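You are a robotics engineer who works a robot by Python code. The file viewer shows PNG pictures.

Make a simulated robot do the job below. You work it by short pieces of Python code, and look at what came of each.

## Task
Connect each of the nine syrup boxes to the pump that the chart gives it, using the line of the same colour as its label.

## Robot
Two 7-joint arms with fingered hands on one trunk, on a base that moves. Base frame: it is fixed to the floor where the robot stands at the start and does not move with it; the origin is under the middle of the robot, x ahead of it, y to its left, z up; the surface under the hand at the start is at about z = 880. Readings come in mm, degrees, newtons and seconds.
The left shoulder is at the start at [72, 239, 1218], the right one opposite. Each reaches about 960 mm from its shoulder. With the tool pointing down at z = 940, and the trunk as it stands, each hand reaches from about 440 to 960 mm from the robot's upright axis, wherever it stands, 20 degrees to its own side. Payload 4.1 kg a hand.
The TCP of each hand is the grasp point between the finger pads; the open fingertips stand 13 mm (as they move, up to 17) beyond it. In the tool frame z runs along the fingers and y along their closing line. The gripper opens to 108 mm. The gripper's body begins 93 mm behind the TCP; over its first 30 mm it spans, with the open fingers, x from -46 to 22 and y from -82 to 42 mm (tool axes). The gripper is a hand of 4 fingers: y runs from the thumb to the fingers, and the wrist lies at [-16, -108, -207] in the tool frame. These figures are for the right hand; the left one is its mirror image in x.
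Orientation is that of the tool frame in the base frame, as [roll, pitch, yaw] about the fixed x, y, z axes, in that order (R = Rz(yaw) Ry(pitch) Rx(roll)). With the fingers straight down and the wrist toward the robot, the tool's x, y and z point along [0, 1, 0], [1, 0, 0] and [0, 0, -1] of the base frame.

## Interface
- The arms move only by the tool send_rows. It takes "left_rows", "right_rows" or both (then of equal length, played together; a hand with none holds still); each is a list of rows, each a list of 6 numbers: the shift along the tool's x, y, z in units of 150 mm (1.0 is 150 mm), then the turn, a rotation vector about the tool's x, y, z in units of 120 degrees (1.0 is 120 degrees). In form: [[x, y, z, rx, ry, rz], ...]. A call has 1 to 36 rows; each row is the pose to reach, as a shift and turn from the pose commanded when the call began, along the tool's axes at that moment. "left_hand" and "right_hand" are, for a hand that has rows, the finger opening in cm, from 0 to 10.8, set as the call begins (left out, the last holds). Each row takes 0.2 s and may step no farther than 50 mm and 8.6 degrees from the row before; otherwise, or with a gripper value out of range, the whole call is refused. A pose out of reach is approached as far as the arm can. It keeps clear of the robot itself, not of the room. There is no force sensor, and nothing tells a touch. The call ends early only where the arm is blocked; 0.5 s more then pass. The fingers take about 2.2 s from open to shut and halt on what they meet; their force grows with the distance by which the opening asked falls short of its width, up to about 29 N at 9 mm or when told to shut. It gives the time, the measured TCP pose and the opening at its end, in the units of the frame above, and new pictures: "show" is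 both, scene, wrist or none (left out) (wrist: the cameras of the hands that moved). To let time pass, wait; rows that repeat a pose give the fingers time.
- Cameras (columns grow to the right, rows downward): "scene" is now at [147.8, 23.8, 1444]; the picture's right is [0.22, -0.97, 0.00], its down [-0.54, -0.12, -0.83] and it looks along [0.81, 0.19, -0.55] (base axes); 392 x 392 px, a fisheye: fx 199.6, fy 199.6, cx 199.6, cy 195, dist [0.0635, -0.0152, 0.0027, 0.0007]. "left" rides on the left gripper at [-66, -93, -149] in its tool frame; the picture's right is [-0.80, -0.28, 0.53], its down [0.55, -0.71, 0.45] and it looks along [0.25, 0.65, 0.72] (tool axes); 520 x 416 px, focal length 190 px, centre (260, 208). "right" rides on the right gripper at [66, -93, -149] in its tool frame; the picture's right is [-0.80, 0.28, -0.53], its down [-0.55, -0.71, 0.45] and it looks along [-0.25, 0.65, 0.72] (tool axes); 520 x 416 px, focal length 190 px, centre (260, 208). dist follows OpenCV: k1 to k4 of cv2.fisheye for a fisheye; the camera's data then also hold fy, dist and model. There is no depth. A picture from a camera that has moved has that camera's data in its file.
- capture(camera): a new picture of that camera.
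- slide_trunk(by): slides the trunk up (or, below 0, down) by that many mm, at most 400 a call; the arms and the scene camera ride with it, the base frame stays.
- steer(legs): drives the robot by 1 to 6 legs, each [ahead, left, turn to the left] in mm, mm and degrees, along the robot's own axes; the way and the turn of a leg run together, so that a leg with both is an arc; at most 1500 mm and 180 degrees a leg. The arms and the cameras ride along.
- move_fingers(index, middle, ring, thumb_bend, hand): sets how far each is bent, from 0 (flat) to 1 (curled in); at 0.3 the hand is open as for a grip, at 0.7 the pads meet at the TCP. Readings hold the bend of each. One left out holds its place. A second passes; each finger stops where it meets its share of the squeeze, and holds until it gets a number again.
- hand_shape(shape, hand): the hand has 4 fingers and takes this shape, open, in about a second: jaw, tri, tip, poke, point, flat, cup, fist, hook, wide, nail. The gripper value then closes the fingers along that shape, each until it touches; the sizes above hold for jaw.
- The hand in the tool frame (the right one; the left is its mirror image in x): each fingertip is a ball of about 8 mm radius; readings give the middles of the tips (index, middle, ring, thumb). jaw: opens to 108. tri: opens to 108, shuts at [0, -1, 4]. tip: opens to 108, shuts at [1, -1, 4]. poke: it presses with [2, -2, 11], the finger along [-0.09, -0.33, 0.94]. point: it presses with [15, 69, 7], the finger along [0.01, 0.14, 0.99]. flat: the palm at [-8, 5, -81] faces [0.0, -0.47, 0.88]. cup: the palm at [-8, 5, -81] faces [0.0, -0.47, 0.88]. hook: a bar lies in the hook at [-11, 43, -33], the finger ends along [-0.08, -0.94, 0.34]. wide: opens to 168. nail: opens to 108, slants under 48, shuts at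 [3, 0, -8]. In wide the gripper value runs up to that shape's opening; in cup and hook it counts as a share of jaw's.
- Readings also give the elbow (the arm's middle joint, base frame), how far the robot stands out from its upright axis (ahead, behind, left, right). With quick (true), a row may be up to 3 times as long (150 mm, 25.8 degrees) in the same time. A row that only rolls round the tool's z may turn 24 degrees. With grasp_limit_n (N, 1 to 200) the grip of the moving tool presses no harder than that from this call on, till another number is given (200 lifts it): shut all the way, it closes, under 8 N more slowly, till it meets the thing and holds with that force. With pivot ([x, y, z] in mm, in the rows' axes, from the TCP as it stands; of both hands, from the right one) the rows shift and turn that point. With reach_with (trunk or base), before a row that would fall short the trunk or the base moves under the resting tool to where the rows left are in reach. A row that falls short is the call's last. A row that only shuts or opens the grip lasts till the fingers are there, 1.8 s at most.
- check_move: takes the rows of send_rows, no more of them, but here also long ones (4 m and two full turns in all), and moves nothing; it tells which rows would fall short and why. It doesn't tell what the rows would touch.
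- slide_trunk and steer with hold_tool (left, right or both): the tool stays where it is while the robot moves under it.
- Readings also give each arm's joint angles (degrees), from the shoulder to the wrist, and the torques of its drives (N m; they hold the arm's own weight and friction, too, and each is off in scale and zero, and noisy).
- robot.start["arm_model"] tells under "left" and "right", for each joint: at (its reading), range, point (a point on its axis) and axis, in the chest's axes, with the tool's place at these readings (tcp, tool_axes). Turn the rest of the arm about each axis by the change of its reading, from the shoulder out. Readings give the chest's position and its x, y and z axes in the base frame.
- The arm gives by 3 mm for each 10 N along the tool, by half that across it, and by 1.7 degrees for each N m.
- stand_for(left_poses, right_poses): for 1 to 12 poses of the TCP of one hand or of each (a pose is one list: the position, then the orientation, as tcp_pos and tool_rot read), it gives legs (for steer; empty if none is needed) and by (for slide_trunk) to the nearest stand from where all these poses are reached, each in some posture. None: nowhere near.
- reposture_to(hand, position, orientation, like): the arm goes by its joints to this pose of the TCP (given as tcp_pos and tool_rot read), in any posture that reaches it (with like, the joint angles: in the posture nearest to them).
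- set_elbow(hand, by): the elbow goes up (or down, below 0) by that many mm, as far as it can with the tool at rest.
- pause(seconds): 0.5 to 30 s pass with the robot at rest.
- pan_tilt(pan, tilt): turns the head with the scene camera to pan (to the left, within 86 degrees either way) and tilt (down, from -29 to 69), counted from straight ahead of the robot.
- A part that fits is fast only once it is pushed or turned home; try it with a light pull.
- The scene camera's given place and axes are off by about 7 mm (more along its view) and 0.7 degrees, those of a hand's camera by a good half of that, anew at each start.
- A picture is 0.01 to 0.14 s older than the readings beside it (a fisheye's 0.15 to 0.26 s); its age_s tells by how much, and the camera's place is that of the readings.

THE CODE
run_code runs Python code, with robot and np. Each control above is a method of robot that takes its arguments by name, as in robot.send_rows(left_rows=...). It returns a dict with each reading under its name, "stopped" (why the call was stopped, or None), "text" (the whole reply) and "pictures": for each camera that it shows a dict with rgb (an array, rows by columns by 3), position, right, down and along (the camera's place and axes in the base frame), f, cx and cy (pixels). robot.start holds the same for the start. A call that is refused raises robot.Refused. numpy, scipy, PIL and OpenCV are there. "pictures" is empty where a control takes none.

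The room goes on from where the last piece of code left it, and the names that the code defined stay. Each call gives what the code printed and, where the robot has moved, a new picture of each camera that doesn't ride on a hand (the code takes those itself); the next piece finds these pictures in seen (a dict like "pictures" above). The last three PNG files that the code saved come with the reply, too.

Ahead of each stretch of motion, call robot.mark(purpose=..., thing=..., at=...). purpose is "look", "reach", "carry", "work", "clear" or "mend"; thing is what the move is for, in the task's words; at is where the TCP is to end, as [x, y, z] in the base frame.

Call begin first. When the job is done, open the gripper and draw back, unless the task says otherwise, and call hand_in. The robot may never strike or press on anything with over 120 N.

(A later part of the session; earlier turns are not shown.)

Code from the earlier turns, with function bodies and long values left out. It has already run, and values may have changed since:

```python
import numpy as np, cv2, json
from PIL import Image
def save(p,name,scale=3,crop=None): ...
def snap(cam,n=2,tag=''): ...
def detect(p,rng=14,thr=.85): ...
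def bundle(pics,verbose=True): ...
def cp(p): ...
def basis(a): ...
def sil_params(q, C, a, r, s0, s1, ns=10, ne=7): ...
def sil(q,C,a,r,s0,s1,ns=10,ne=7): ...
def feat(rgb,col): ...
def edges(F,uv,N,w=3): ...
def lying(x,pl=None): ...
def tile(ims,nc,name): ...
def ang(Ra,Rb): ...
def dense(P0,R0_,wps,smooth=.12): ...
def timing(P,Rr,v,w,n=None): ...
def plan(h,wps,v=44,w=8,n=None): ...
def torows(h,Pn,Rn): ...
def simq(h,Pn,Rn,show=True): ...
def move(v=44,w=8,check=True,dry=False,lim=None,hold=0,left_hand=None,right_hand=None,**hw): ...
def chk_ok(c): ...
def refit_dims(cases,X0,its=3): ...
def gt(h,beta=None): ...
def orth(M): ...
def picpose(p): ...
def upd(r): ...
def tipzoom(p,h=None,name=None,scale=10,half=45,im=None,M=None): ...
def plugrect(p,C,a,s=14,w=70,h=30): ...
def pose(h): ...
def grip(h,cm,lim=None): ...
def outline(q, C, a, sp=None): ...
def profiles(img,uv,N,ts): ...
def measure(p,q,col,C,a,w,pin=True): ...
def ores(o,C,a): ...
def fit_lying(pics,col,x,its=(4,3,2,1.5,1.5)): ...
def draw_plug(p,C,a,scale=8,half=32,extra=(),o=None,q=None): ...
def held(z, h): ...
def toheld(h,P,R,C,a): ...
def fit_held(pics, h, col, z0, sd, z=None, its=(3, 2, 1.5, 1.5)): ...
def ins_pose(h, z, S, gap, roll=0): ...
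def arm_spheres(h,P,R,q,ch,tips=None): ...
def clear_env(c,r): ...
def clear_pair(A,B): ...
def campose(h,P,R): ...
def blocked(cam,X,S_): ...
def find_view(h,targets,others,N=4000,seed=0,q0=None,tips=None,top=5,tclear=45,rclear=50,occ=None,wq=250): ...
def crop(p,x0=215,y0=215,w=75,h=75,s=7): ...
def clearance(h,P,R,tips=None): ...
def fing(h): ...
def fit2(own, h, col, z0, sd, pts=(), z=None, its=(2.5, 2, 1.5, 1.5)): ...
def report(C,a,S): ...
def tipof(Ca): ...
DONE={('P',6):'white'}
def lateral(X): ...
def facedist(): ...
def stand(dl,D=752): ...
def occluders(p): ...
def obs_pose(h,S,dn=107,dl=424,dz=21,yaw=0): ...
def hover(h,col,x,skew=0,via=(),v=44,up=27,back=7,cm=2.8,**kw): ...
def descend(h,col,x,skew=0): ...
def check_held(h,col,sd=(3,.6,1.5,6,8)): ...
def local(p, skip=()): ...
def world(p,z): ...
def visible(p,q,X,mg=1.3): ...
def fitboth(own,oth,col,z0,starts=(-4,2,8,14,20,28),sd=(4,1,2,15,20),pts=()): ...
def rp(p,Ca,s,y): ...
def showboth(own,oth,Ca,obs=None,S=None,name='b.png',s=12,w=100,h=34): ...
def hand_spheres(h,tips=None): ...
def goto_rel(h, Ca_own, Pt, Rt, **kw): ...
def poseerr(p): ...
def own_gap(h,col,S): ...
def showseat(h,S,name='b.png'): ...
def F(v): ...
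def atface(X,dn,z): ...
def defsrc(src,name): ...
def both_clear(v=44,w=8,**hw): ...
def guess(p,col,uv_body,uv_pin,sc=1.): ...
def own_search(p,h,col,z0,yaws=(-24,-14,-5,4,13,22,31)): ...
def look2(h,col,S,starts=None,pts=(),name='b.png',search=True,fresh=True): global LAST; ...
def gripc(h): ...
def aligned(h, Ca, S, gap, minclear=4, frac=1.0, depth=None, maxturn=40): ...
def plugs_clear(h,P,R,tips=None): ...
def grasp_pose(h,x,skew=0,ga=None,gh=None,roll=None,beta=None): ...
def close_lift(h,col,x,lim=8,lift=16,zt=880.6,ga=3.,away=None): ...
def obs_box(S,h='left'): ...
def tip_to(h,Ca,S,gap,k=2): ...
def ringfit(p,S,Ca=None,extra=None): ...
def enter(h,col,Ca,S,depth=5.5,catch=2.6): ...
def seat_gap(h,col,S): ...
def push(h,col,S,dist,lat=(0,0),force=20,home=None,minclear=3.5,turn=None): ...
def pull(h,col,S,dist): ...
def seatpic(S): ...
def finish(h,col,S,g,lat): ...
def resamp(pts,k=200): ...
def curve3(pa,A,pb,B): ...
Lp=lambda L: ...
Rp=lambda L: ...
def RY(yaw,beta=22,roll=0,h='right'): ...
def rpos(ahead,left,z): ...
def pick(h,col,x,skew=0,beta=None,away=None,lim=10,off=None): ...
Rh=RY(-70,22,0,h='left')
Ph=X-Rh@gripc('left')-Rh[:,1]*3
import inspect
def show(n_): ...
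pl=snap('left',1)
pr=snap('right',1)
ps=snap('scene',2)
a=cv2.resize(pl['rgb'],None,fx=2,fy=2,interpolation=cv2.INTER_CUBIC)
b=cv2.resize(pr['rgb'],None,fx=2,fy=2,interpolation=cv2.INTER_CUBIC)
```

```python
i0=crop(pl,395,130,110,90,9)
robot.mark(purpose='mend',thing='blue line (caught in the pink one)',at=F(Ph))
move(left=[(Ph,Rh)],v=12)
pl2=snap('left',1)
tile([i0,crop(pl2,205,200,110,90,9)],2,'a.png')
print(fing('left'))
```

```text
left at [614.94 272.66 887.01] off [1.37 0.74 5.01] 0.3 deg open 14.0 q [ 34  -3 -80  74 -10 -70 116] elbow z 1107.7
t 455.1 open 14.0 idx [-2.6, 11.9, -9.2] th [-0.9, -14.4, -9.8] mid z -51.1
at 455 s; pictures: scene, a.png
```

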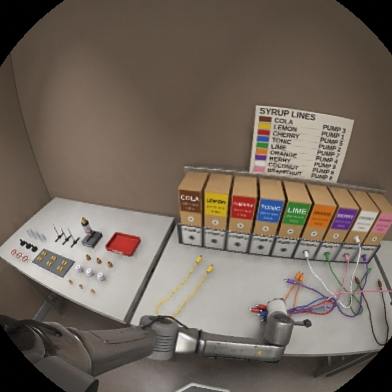

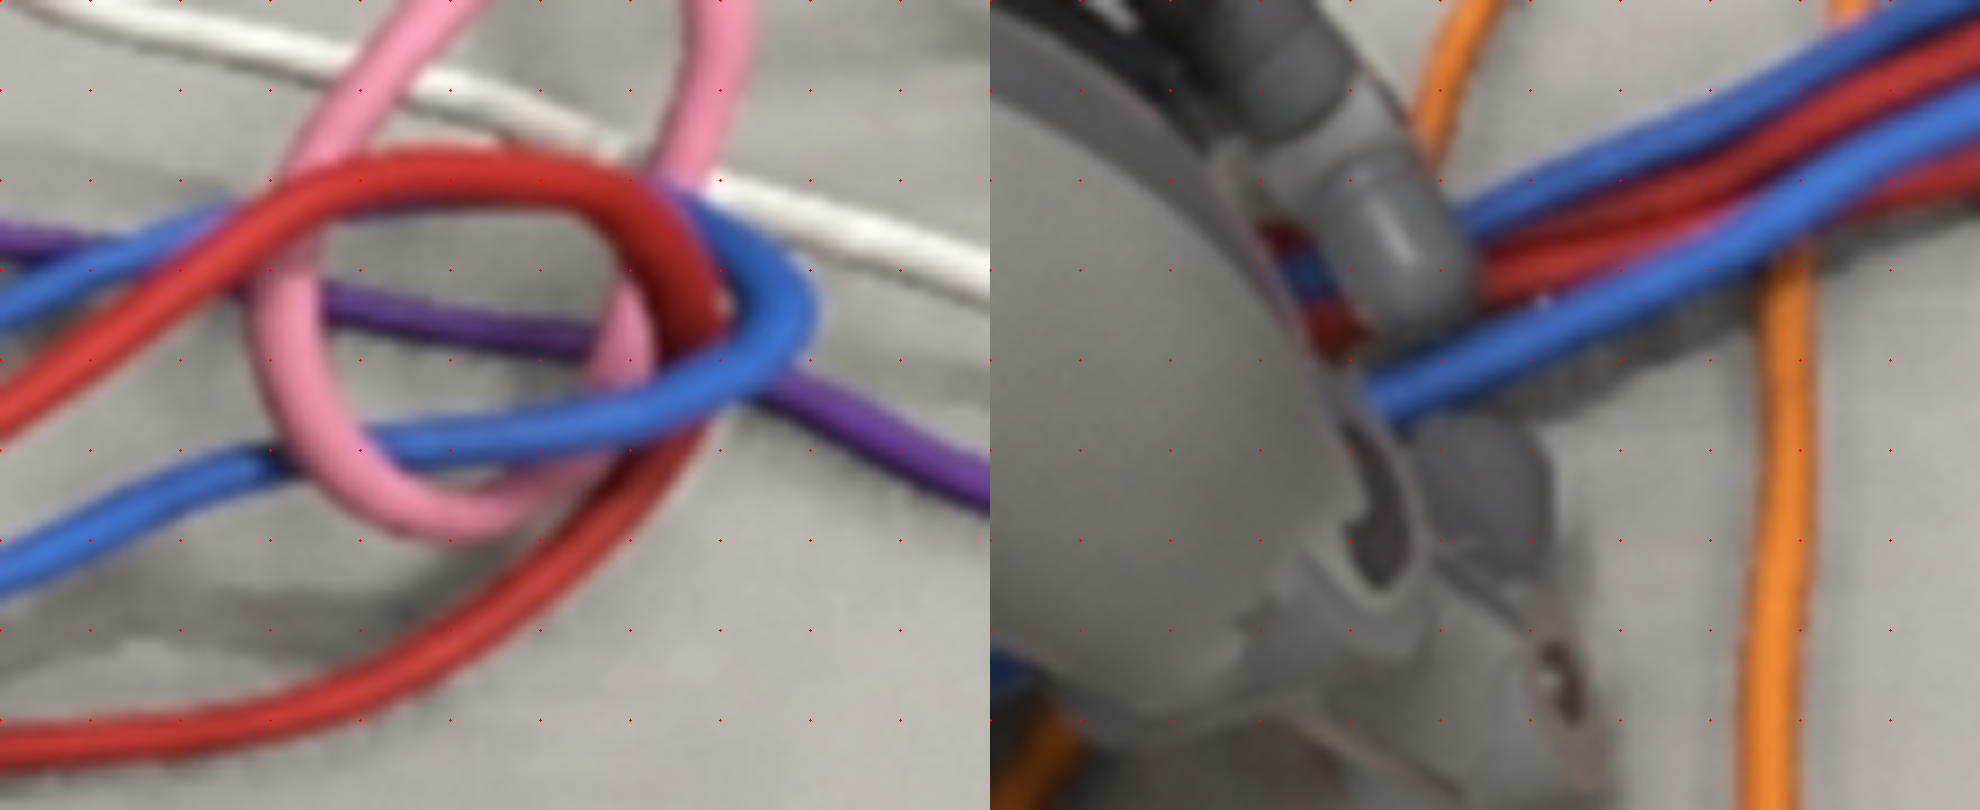

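```python
P_,R_=pose('left'); yv=R_[:,1]
# commanded pose is Ph (882); ease to 886 and 2.5 mm toward the thumb
d=R_.T@(np.array([0,0,4.0])-yv*2.5)
row=[float(t) for t in d/150]+[0,0,0]
upd(robot.send_rows(left_rows=[row]*5,left_hand=0,grasp_limit_n=10)); print(pose('left')[0],fing('left'))
p1=snap('left',1)
save(crop(p1,205,200,110,90,9),'a.png',1)
```

```text
[611.66 271.96 887.66] t 456.9 open 1.5 idx [-2.9, 12.9, -7.5] th [-3.9, -5.3, -8.5] mid z -55.1
at 458 s; pictures: scene, a.png
```

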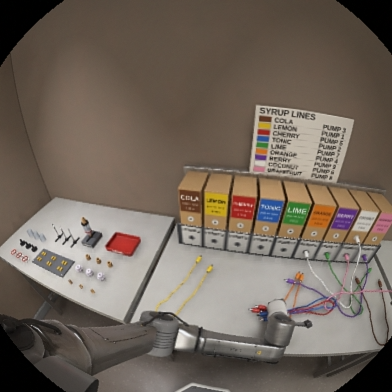

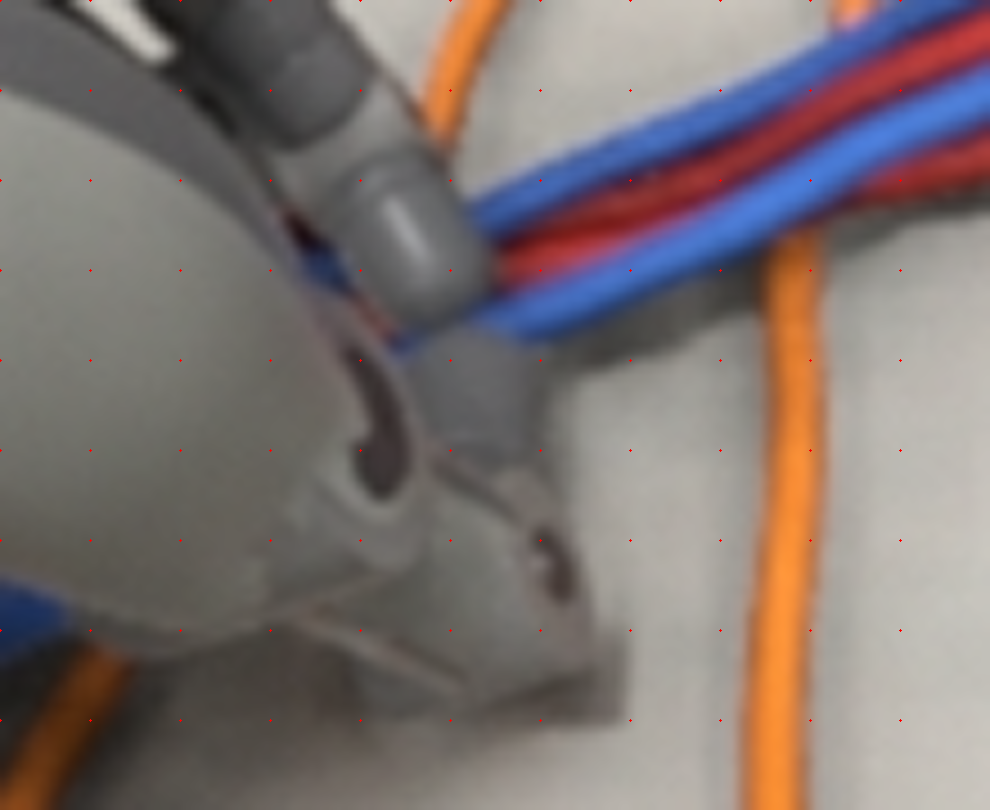

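```python
P_,R_=pose('left')
robot.mark(purpose='mend',thing='blue line (pull it out of the pink one)',at=[590,300,915])
move(left=[(P_+[-2,0,12],R_),(P_+[-22,22,28],R_)],v=12)
print(fing('left'))
p1=snap('left',1)
save(p1,'b.png',2); save(crop(p1,205,200,110,90,9),'a.png',1)
```

```text
left at [588.51 295.64 911.87] off [-1.15  1.69 -3.79] 0.4 deg open 0.1 q [ 36   3 -85  86  -7 -78 119] elbow z 1115.0
t 459.2 open 0.1 idx [-2.8, 13.5, -7.3] th [-3.9, -5.3, -8.5] mid z -63.6
at 461 s; pictures: scene, b.png, a.png
```

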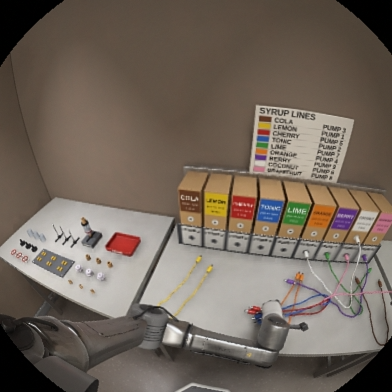

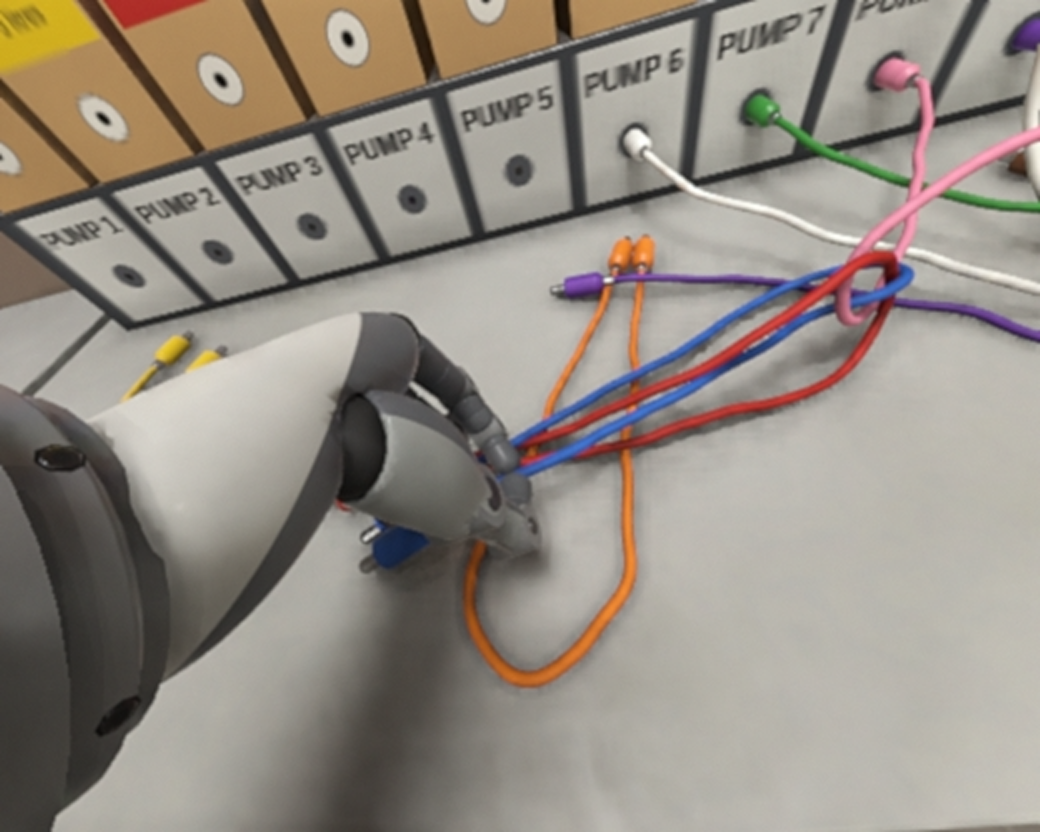

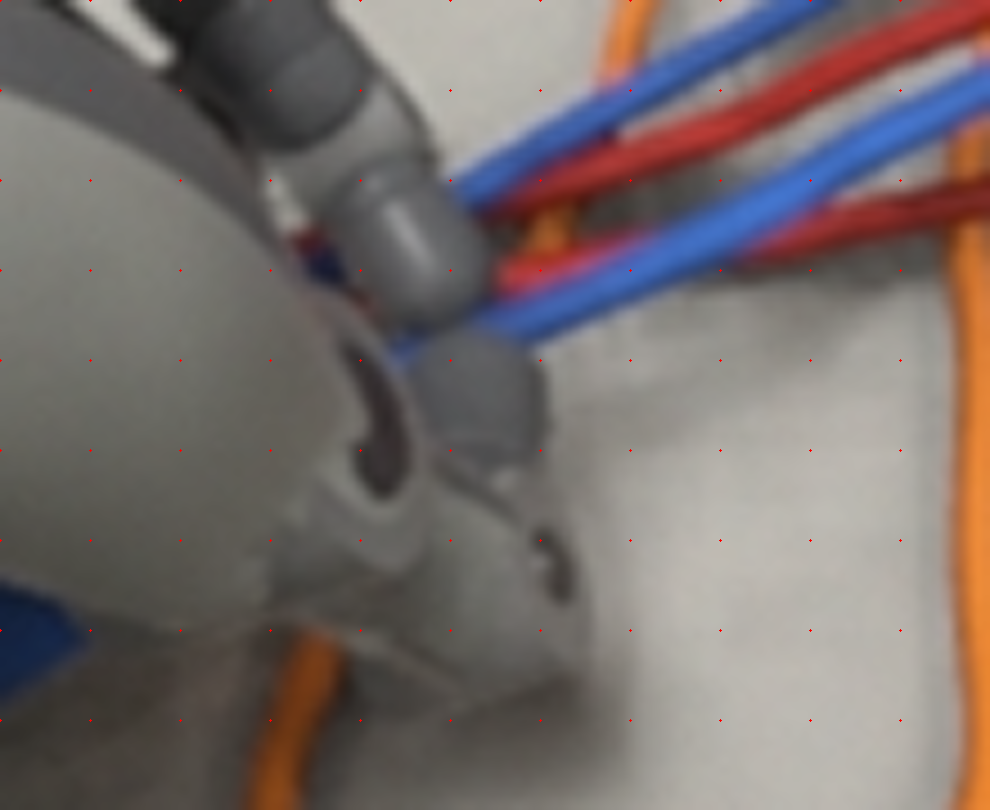

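```python
P_,R_=pose('left')
move(left=[(P_+[-25,55,8],R_)],v=14)
print(fing('left')); print(fing('right'), pose('right')[0])
p1=snap('left',1); ps=snap('scene',2); pr=snap('right',1)
save(p1,'b.png',2); tile([crop(p1,360,90,110,90,8),crop(ps,240,250,130,90,8)],2,'a.png')
```

```text
left at [564.34 350.18 919.49] off [ 0.83 -0.47 -0.38] 0.1 deg open 0.1 q [ 34  12 -85  98  -9 -81 118] elbow z 1109.9
t 464.6 open 0.1 idx [-2.8, 13.5, -7.3] th [-3.9, -5.3, -8.5] mid z -63.6
t 464.6 open 11.2 idx [2.4, 14.4, -7.2] th [0.9, -14.6, -9.1] mid z -62.1 [ 691.18 -159.8  1058.53]
at 469 s; pictures: scene, b.png
```

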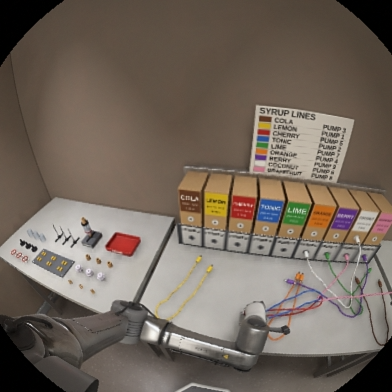

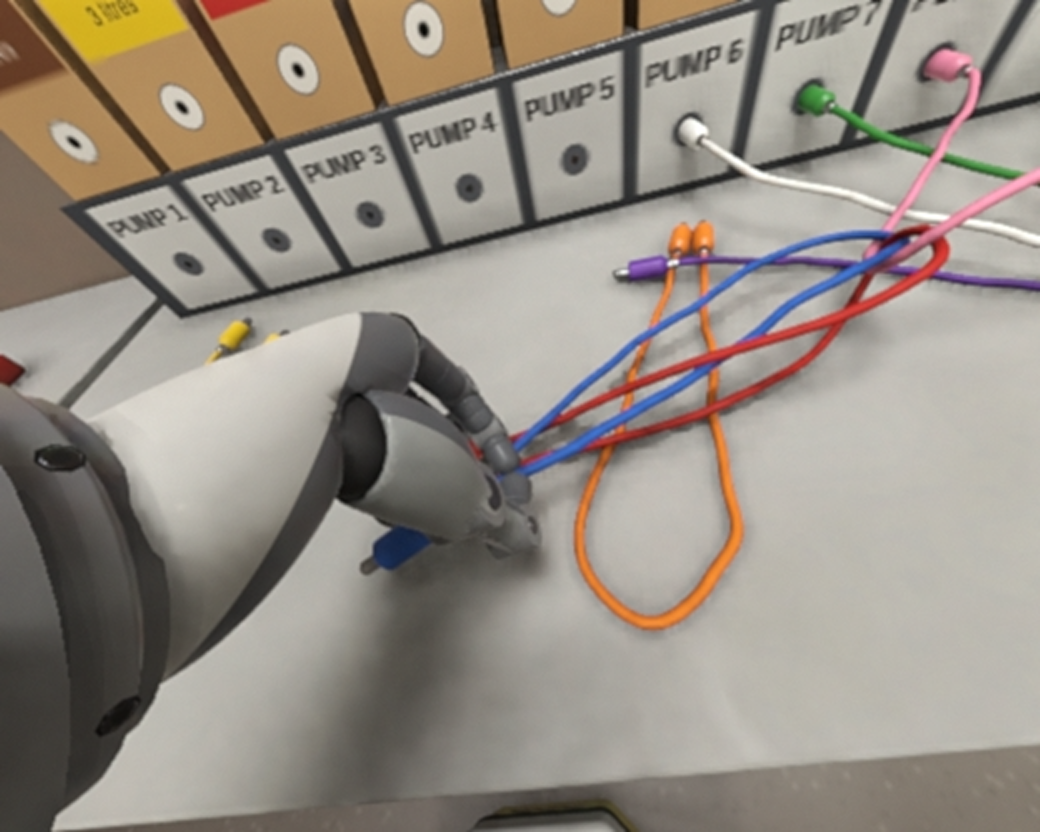

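```python
p1=snap('left',3)
save(crop(p1,400,95,90,75,12),'a.png',1)
save(crop(ps,230,250,150,100,10),'b.png',1)
save(pr,'c.png',2)
```

```text
at 475 s; pictures: a.png, b.png, c.png
```

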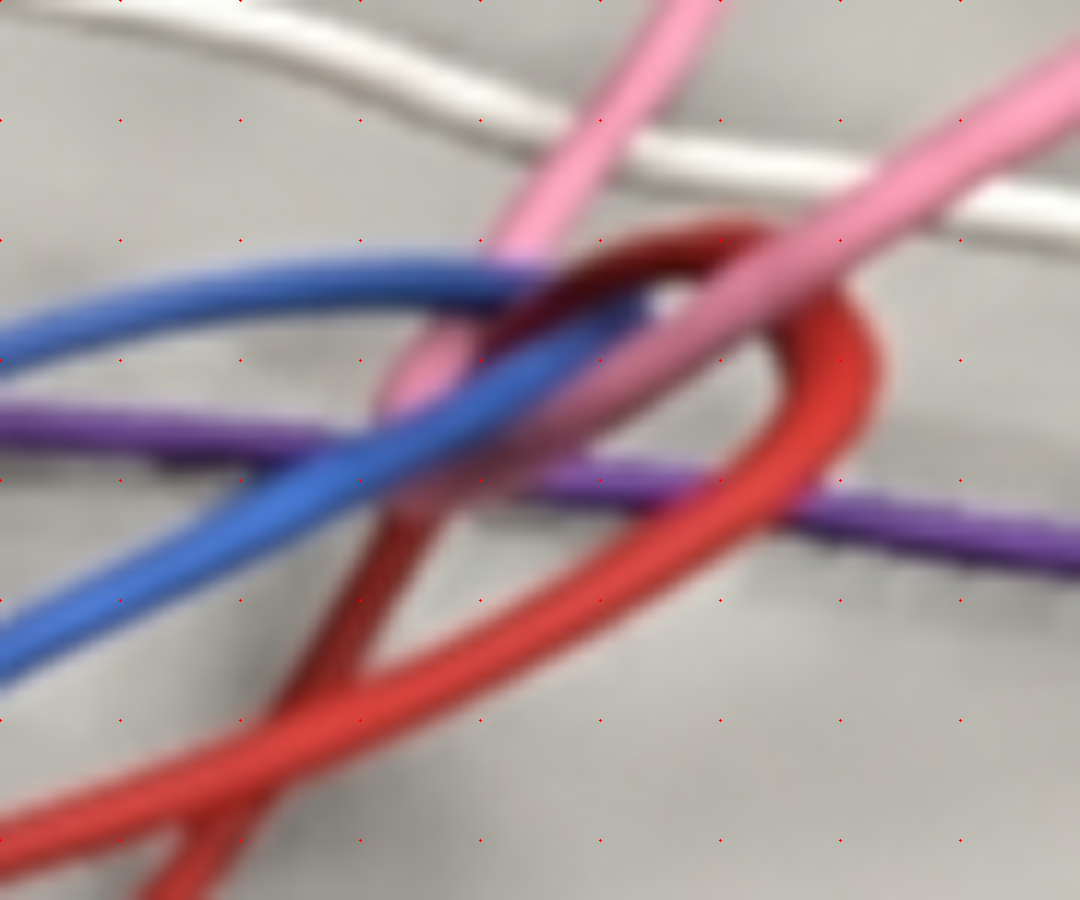

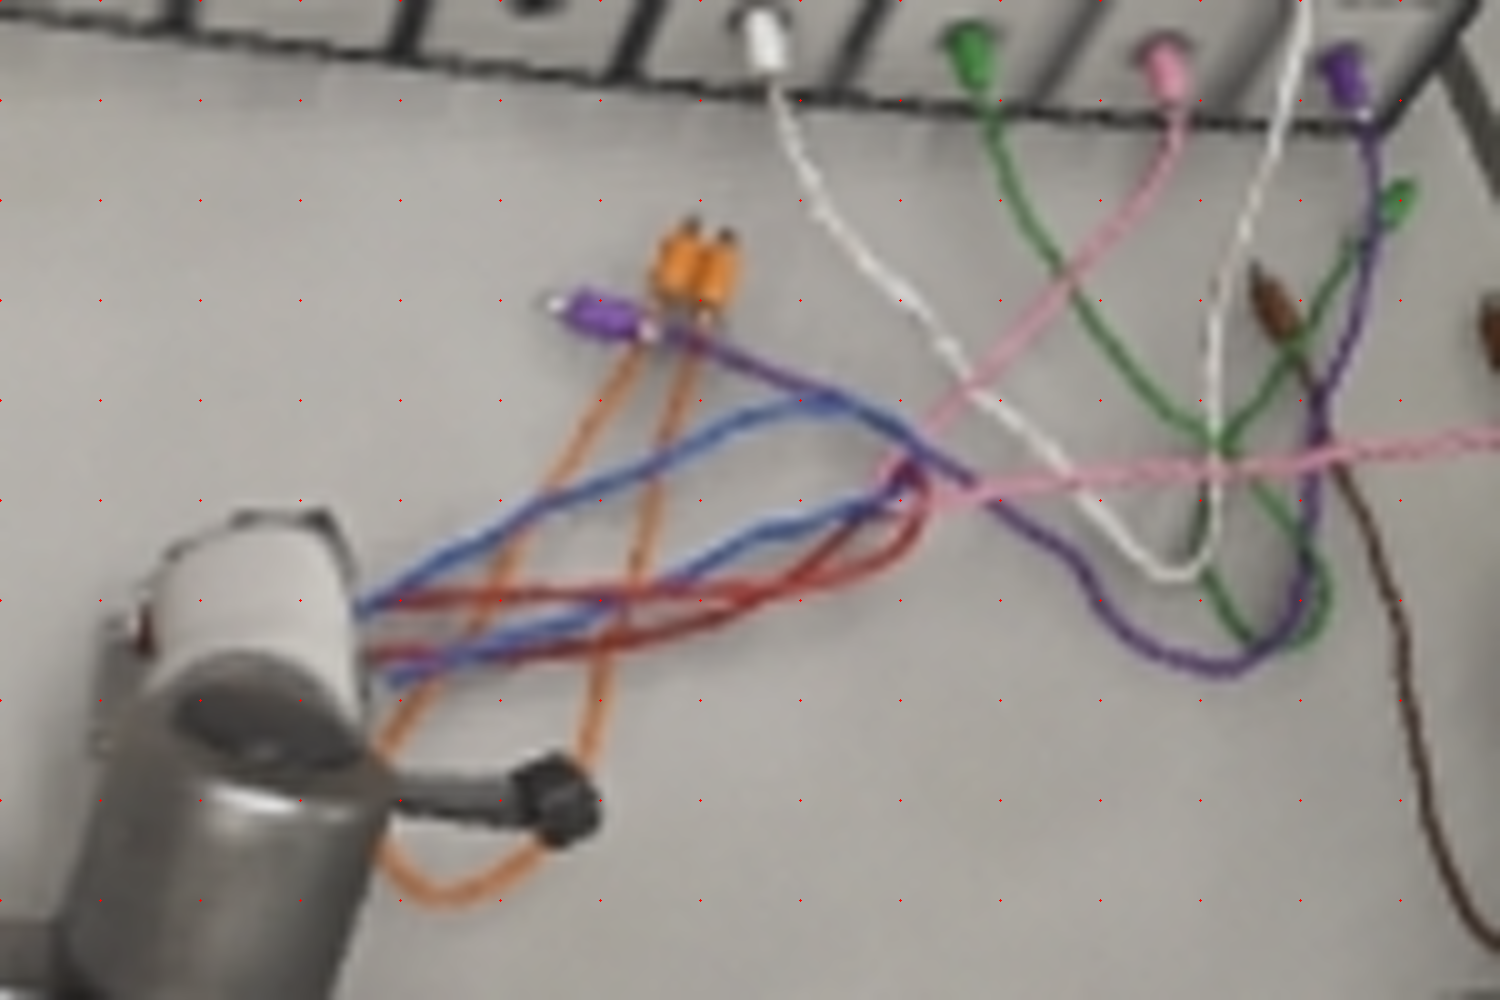

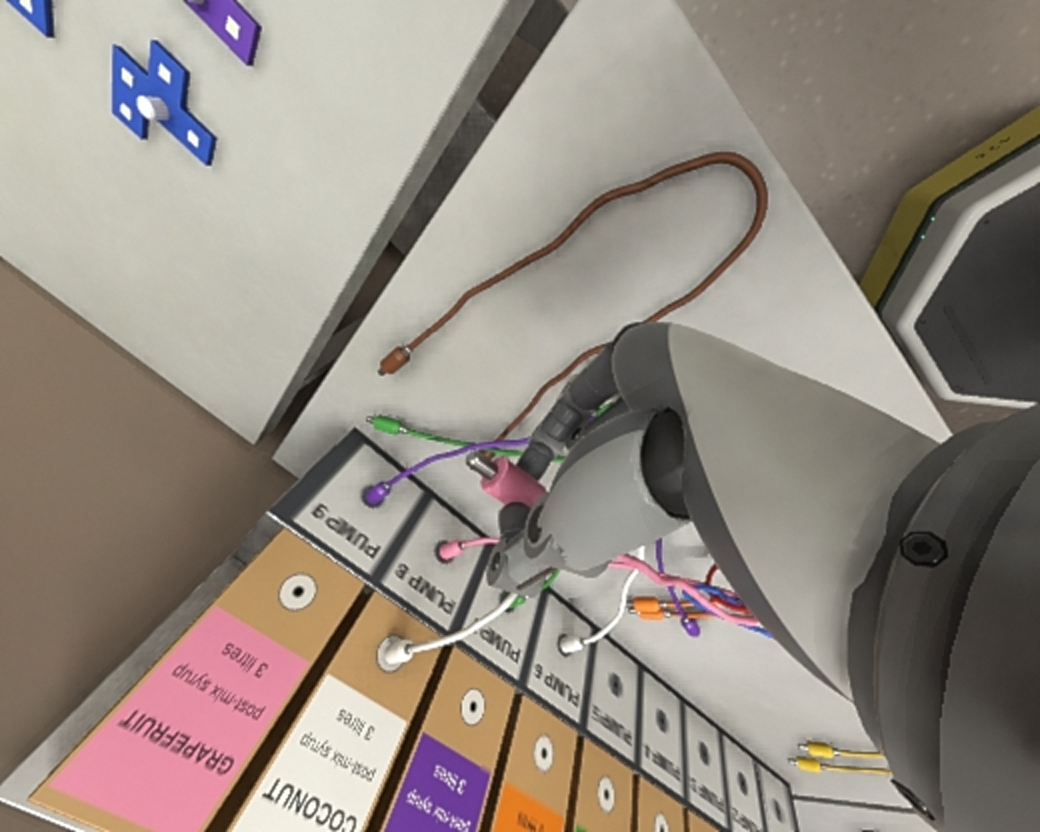

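```python
P_,R_=pose('left')
move(left=[(P_+[-20,70,10],R_)],v=14)
print(fing('left')); print(fing('right'), pose('right')[0])
p1=snap('left',1); ps=snap('scene',1); pr=snap('right',1)
save(p1,'b.png',2); tile([crop(ps,210,250,150,100,7),crop(pr,215,205,100,100,7)],2,'a.png')
```

```text
left at [546.43 418.12 929.06] off [ 2.08 -2.06 -0.43] 0.2 deg open 0.1 q [ 31  22 -85 109 -10 -81 118] elbow z 1115.8
t 481.4 open 0.1 idx [-2.8, 13.5, -7.3] th [-3.2, -3.3, -8.2] mid z -63.6
t 481.4 open 11.2 idx [2.4, 14.4, -7.2] th [0.9, -14.6, -9.1] mid z -62.1 [ 691.38 -159.8  1058.34]
at 485 s; pictures: scene, b.png
```

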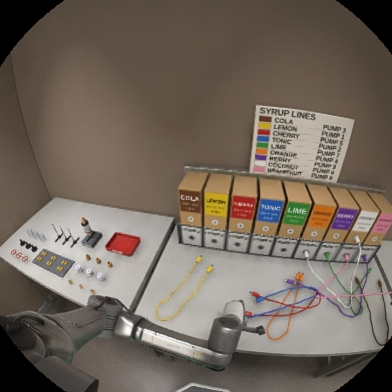

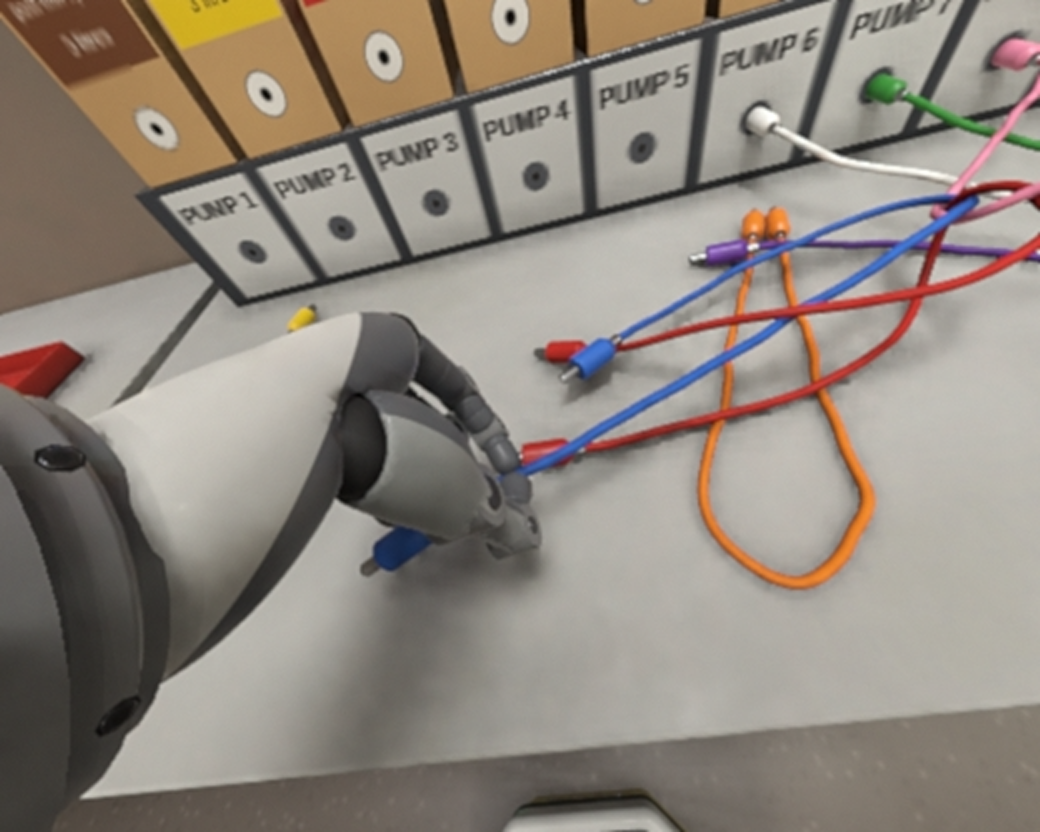

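```python
P_,R_=pose('left')
move(left=[(P_+[-10,110,10],R_)],v=18)
print(fing('left')); print(fing('right'), pose('right')[0])
p1=snap('left',1); ps=snap('scene',1); pr=snap('right',1)
tile([crop(ps,210,250,150,100,7),crop(pr,215,205,100,100,7)],2,'a.png'); save(p1,'b.png',2)
```

```text
left at [535.65 529.92 940.05] off [-0.78  1.8   1.  ] 0.1 deg open 0.1 q [ 28  39 -83 119 -11 -74 117] elbow z 1149.8
t 491.3 open 0.1 idx [-2.8, 13.5, -7.3] th [-2.4, -5.2, -7.9] mid z -63.6
t 491.3 open 11.8 idx [2.4, 14.4, -7.2] th [0.9, -14.6, -9.1] mid z -62.1 [ 691.28 -159.72 1058.52]
at 495 s; pictures: scene, b.png
```

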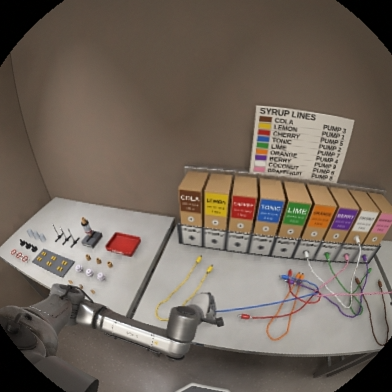

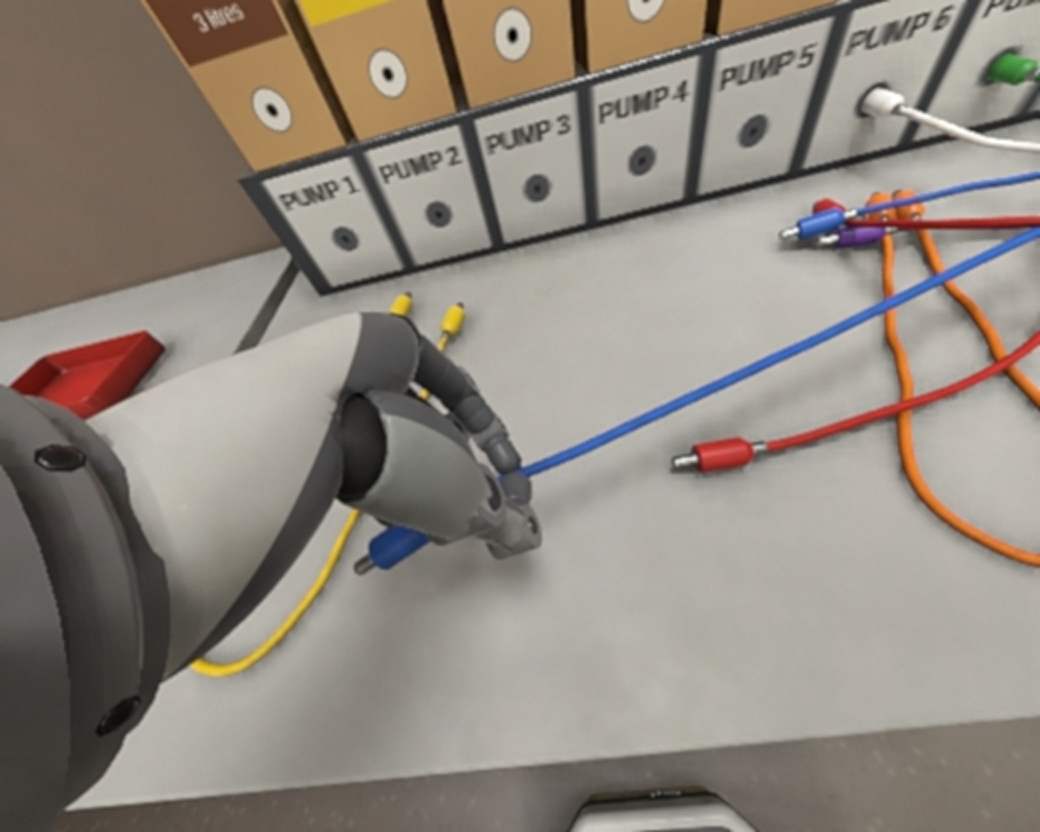

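```python
ps=snap('scene',3)
save(crop(ps,265,245,120,90,12),'a.png',1); save(crop(pr,215,205,180,130,8),'b.png',1)
```

```text
at 501 s; pictures: a.png, b.png
```

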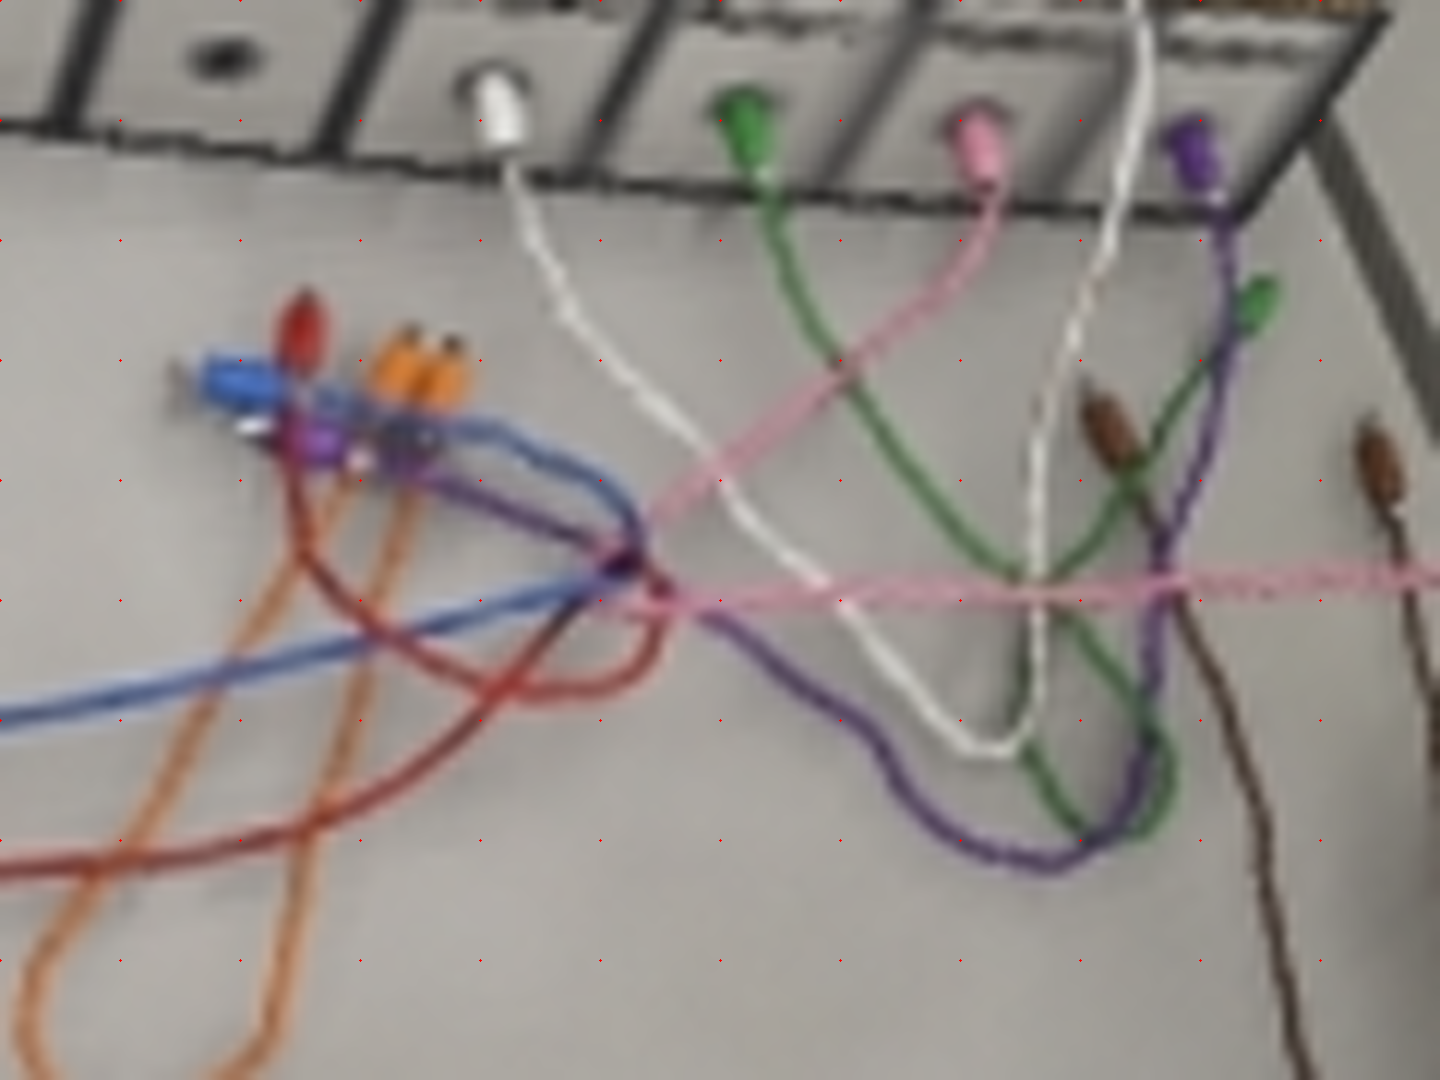

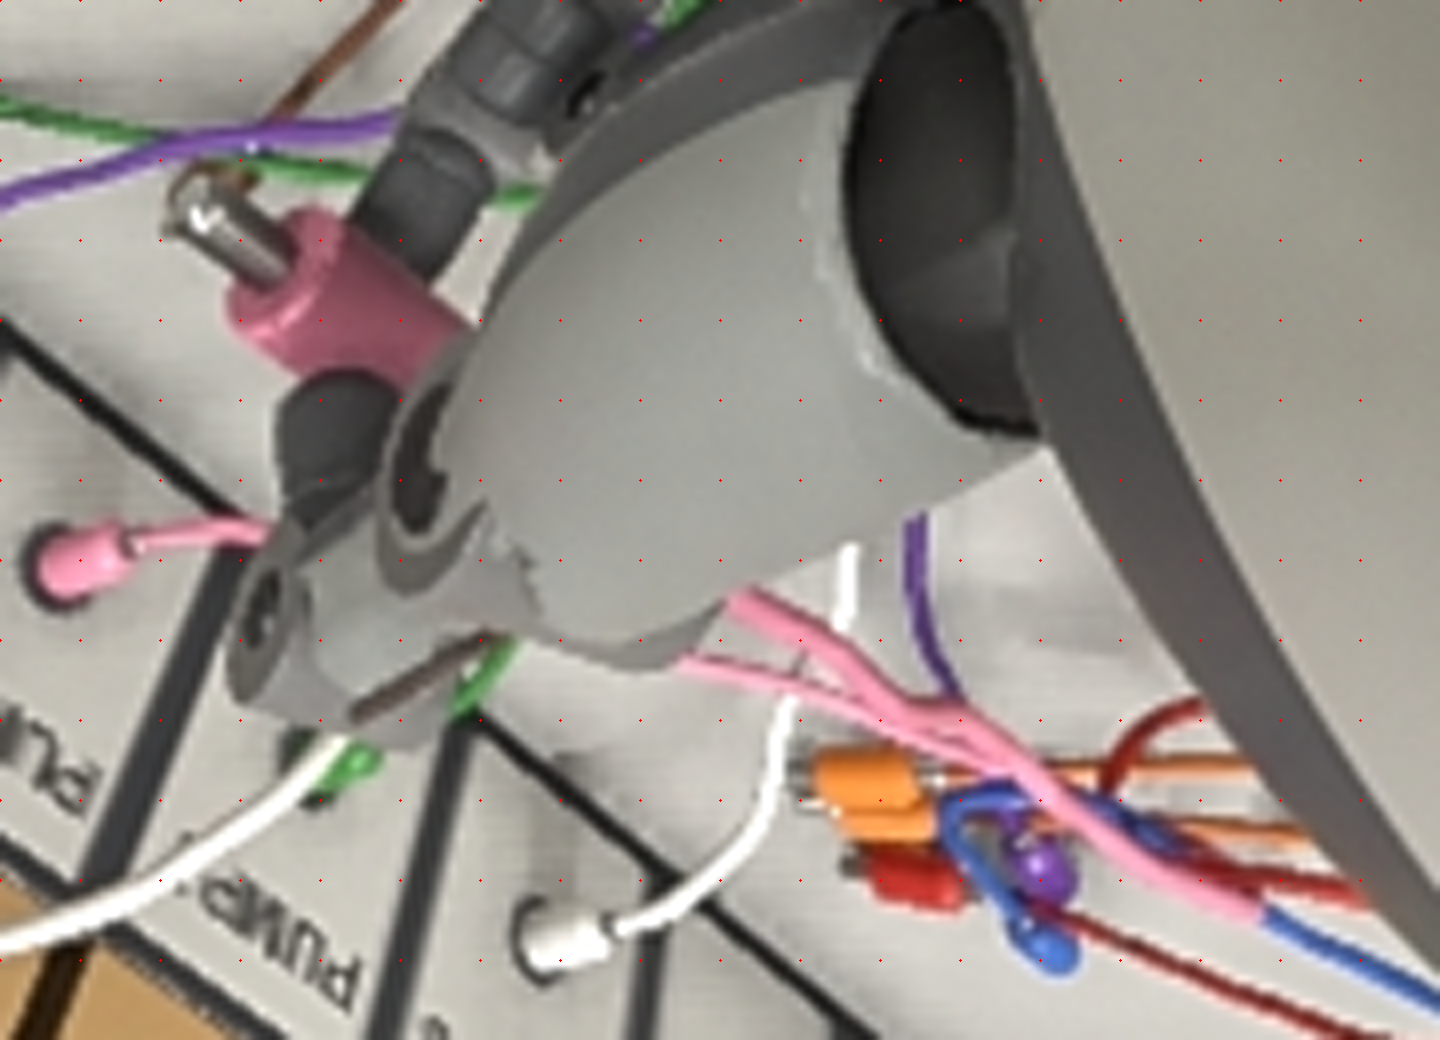

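```python
P_,R_=pose('left')
move(left=[(P_+[-5,120,15],R_)],v=18)
print(fing('left')); print(fing('right'), pose('right')[0])
p1=snap('left',1); ps=snap('scene',2); pr=snap('right',1)
tile([crop(ps,265,245,120,90,8),crop(pr,215,205,180,130,5)],2,'a.png'); save(p1,'b.png',2)
```

```text
left at [529.03 649.77 954.84] off [-1.62 -0.15 -0.21] 0.1 deg open 0.1 q [ 26  57 -79 124  -9 -60 118] elbow z 1224.9
t 507.7 open 0.1 idx [-2.8, 13.5, -7.3] th [-2.4, -5.2, -7.9] mid z -63.6
t 507.7 open 11.5 idx [4.0, 13.7, -6.6] th [0.9, -14.6, -9.1] mid z -64.1 [ 691.29 -159.47 1058.6 ]
at 512 s; pictures: scene, a.png, b.png
```

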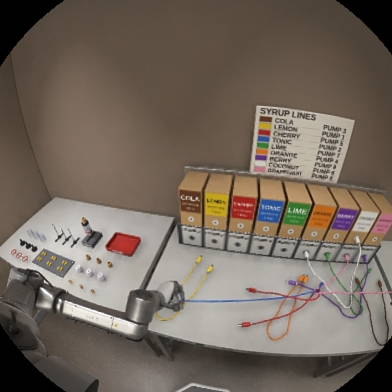

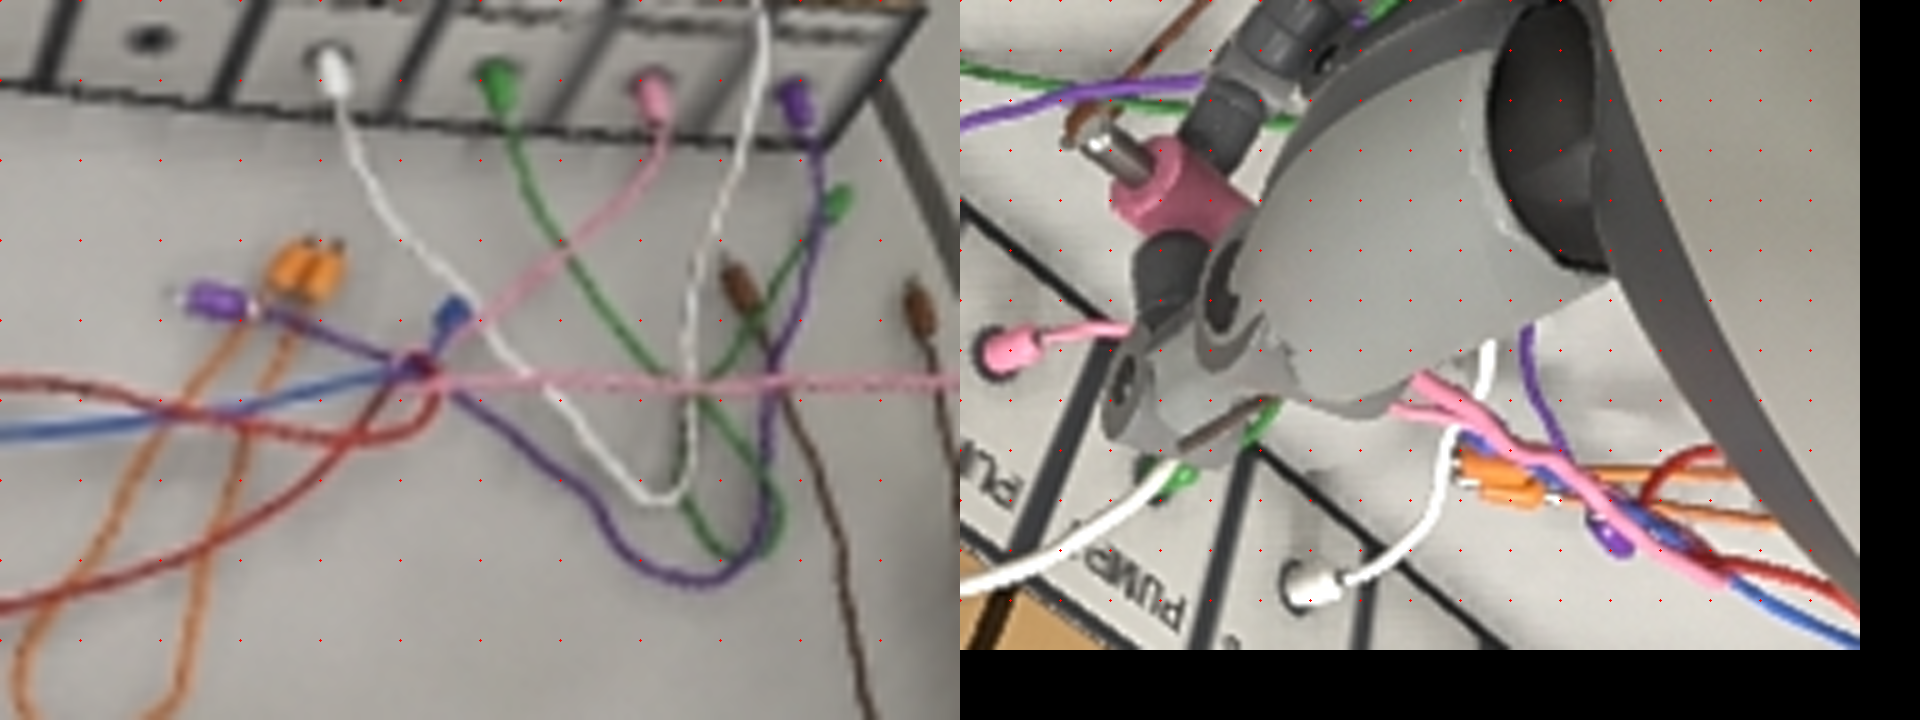

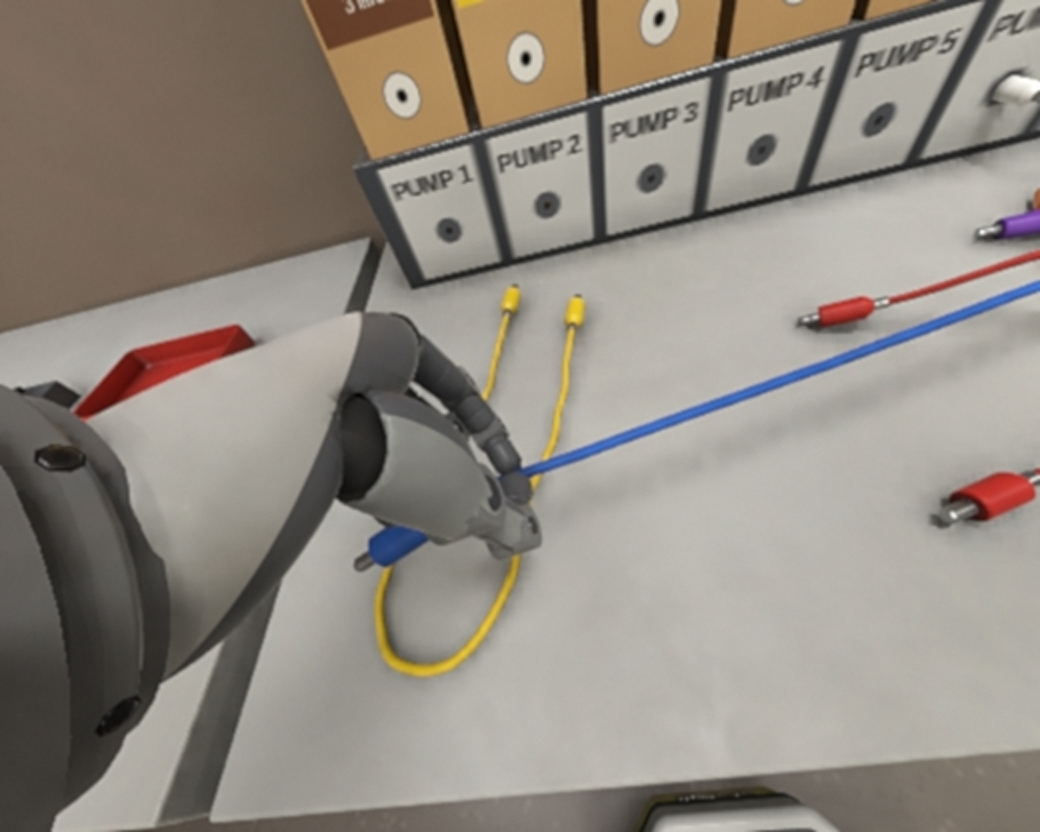

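```python
P_,R_=pose('left')
move(left=[(P_+[-3,55,8],R_)],v=12)
print(fing('left')); print(fing('right'), pose('right')[0])
ps=snap('scene',2); pr=snap('right',1)
tile([crop(ps,265,245,120,90,8),crop(pr,215,205,180,130,5)],2,'a.png')
```

```text
left at [527.   705.43 962.16] off [ 0.97  0.66 -0.69] 0.2 deg open 0.1 q [ 24  65 -77 124  -9 -52 119] elbow z 1265.3
t 518.4 open 0.1 idx [-2.8, 13.5, -7.3] th [-2.4, -5.2, -7.9] mid z -63.6
t 518.4 open 11.5 idx [2.5, 14.0, -7.3] th [0.9, -14.6, -9.1] mid z -64.1 [ 691.85 -159.56 1058.85]
at 522 s; pictures: scene, a.png
```

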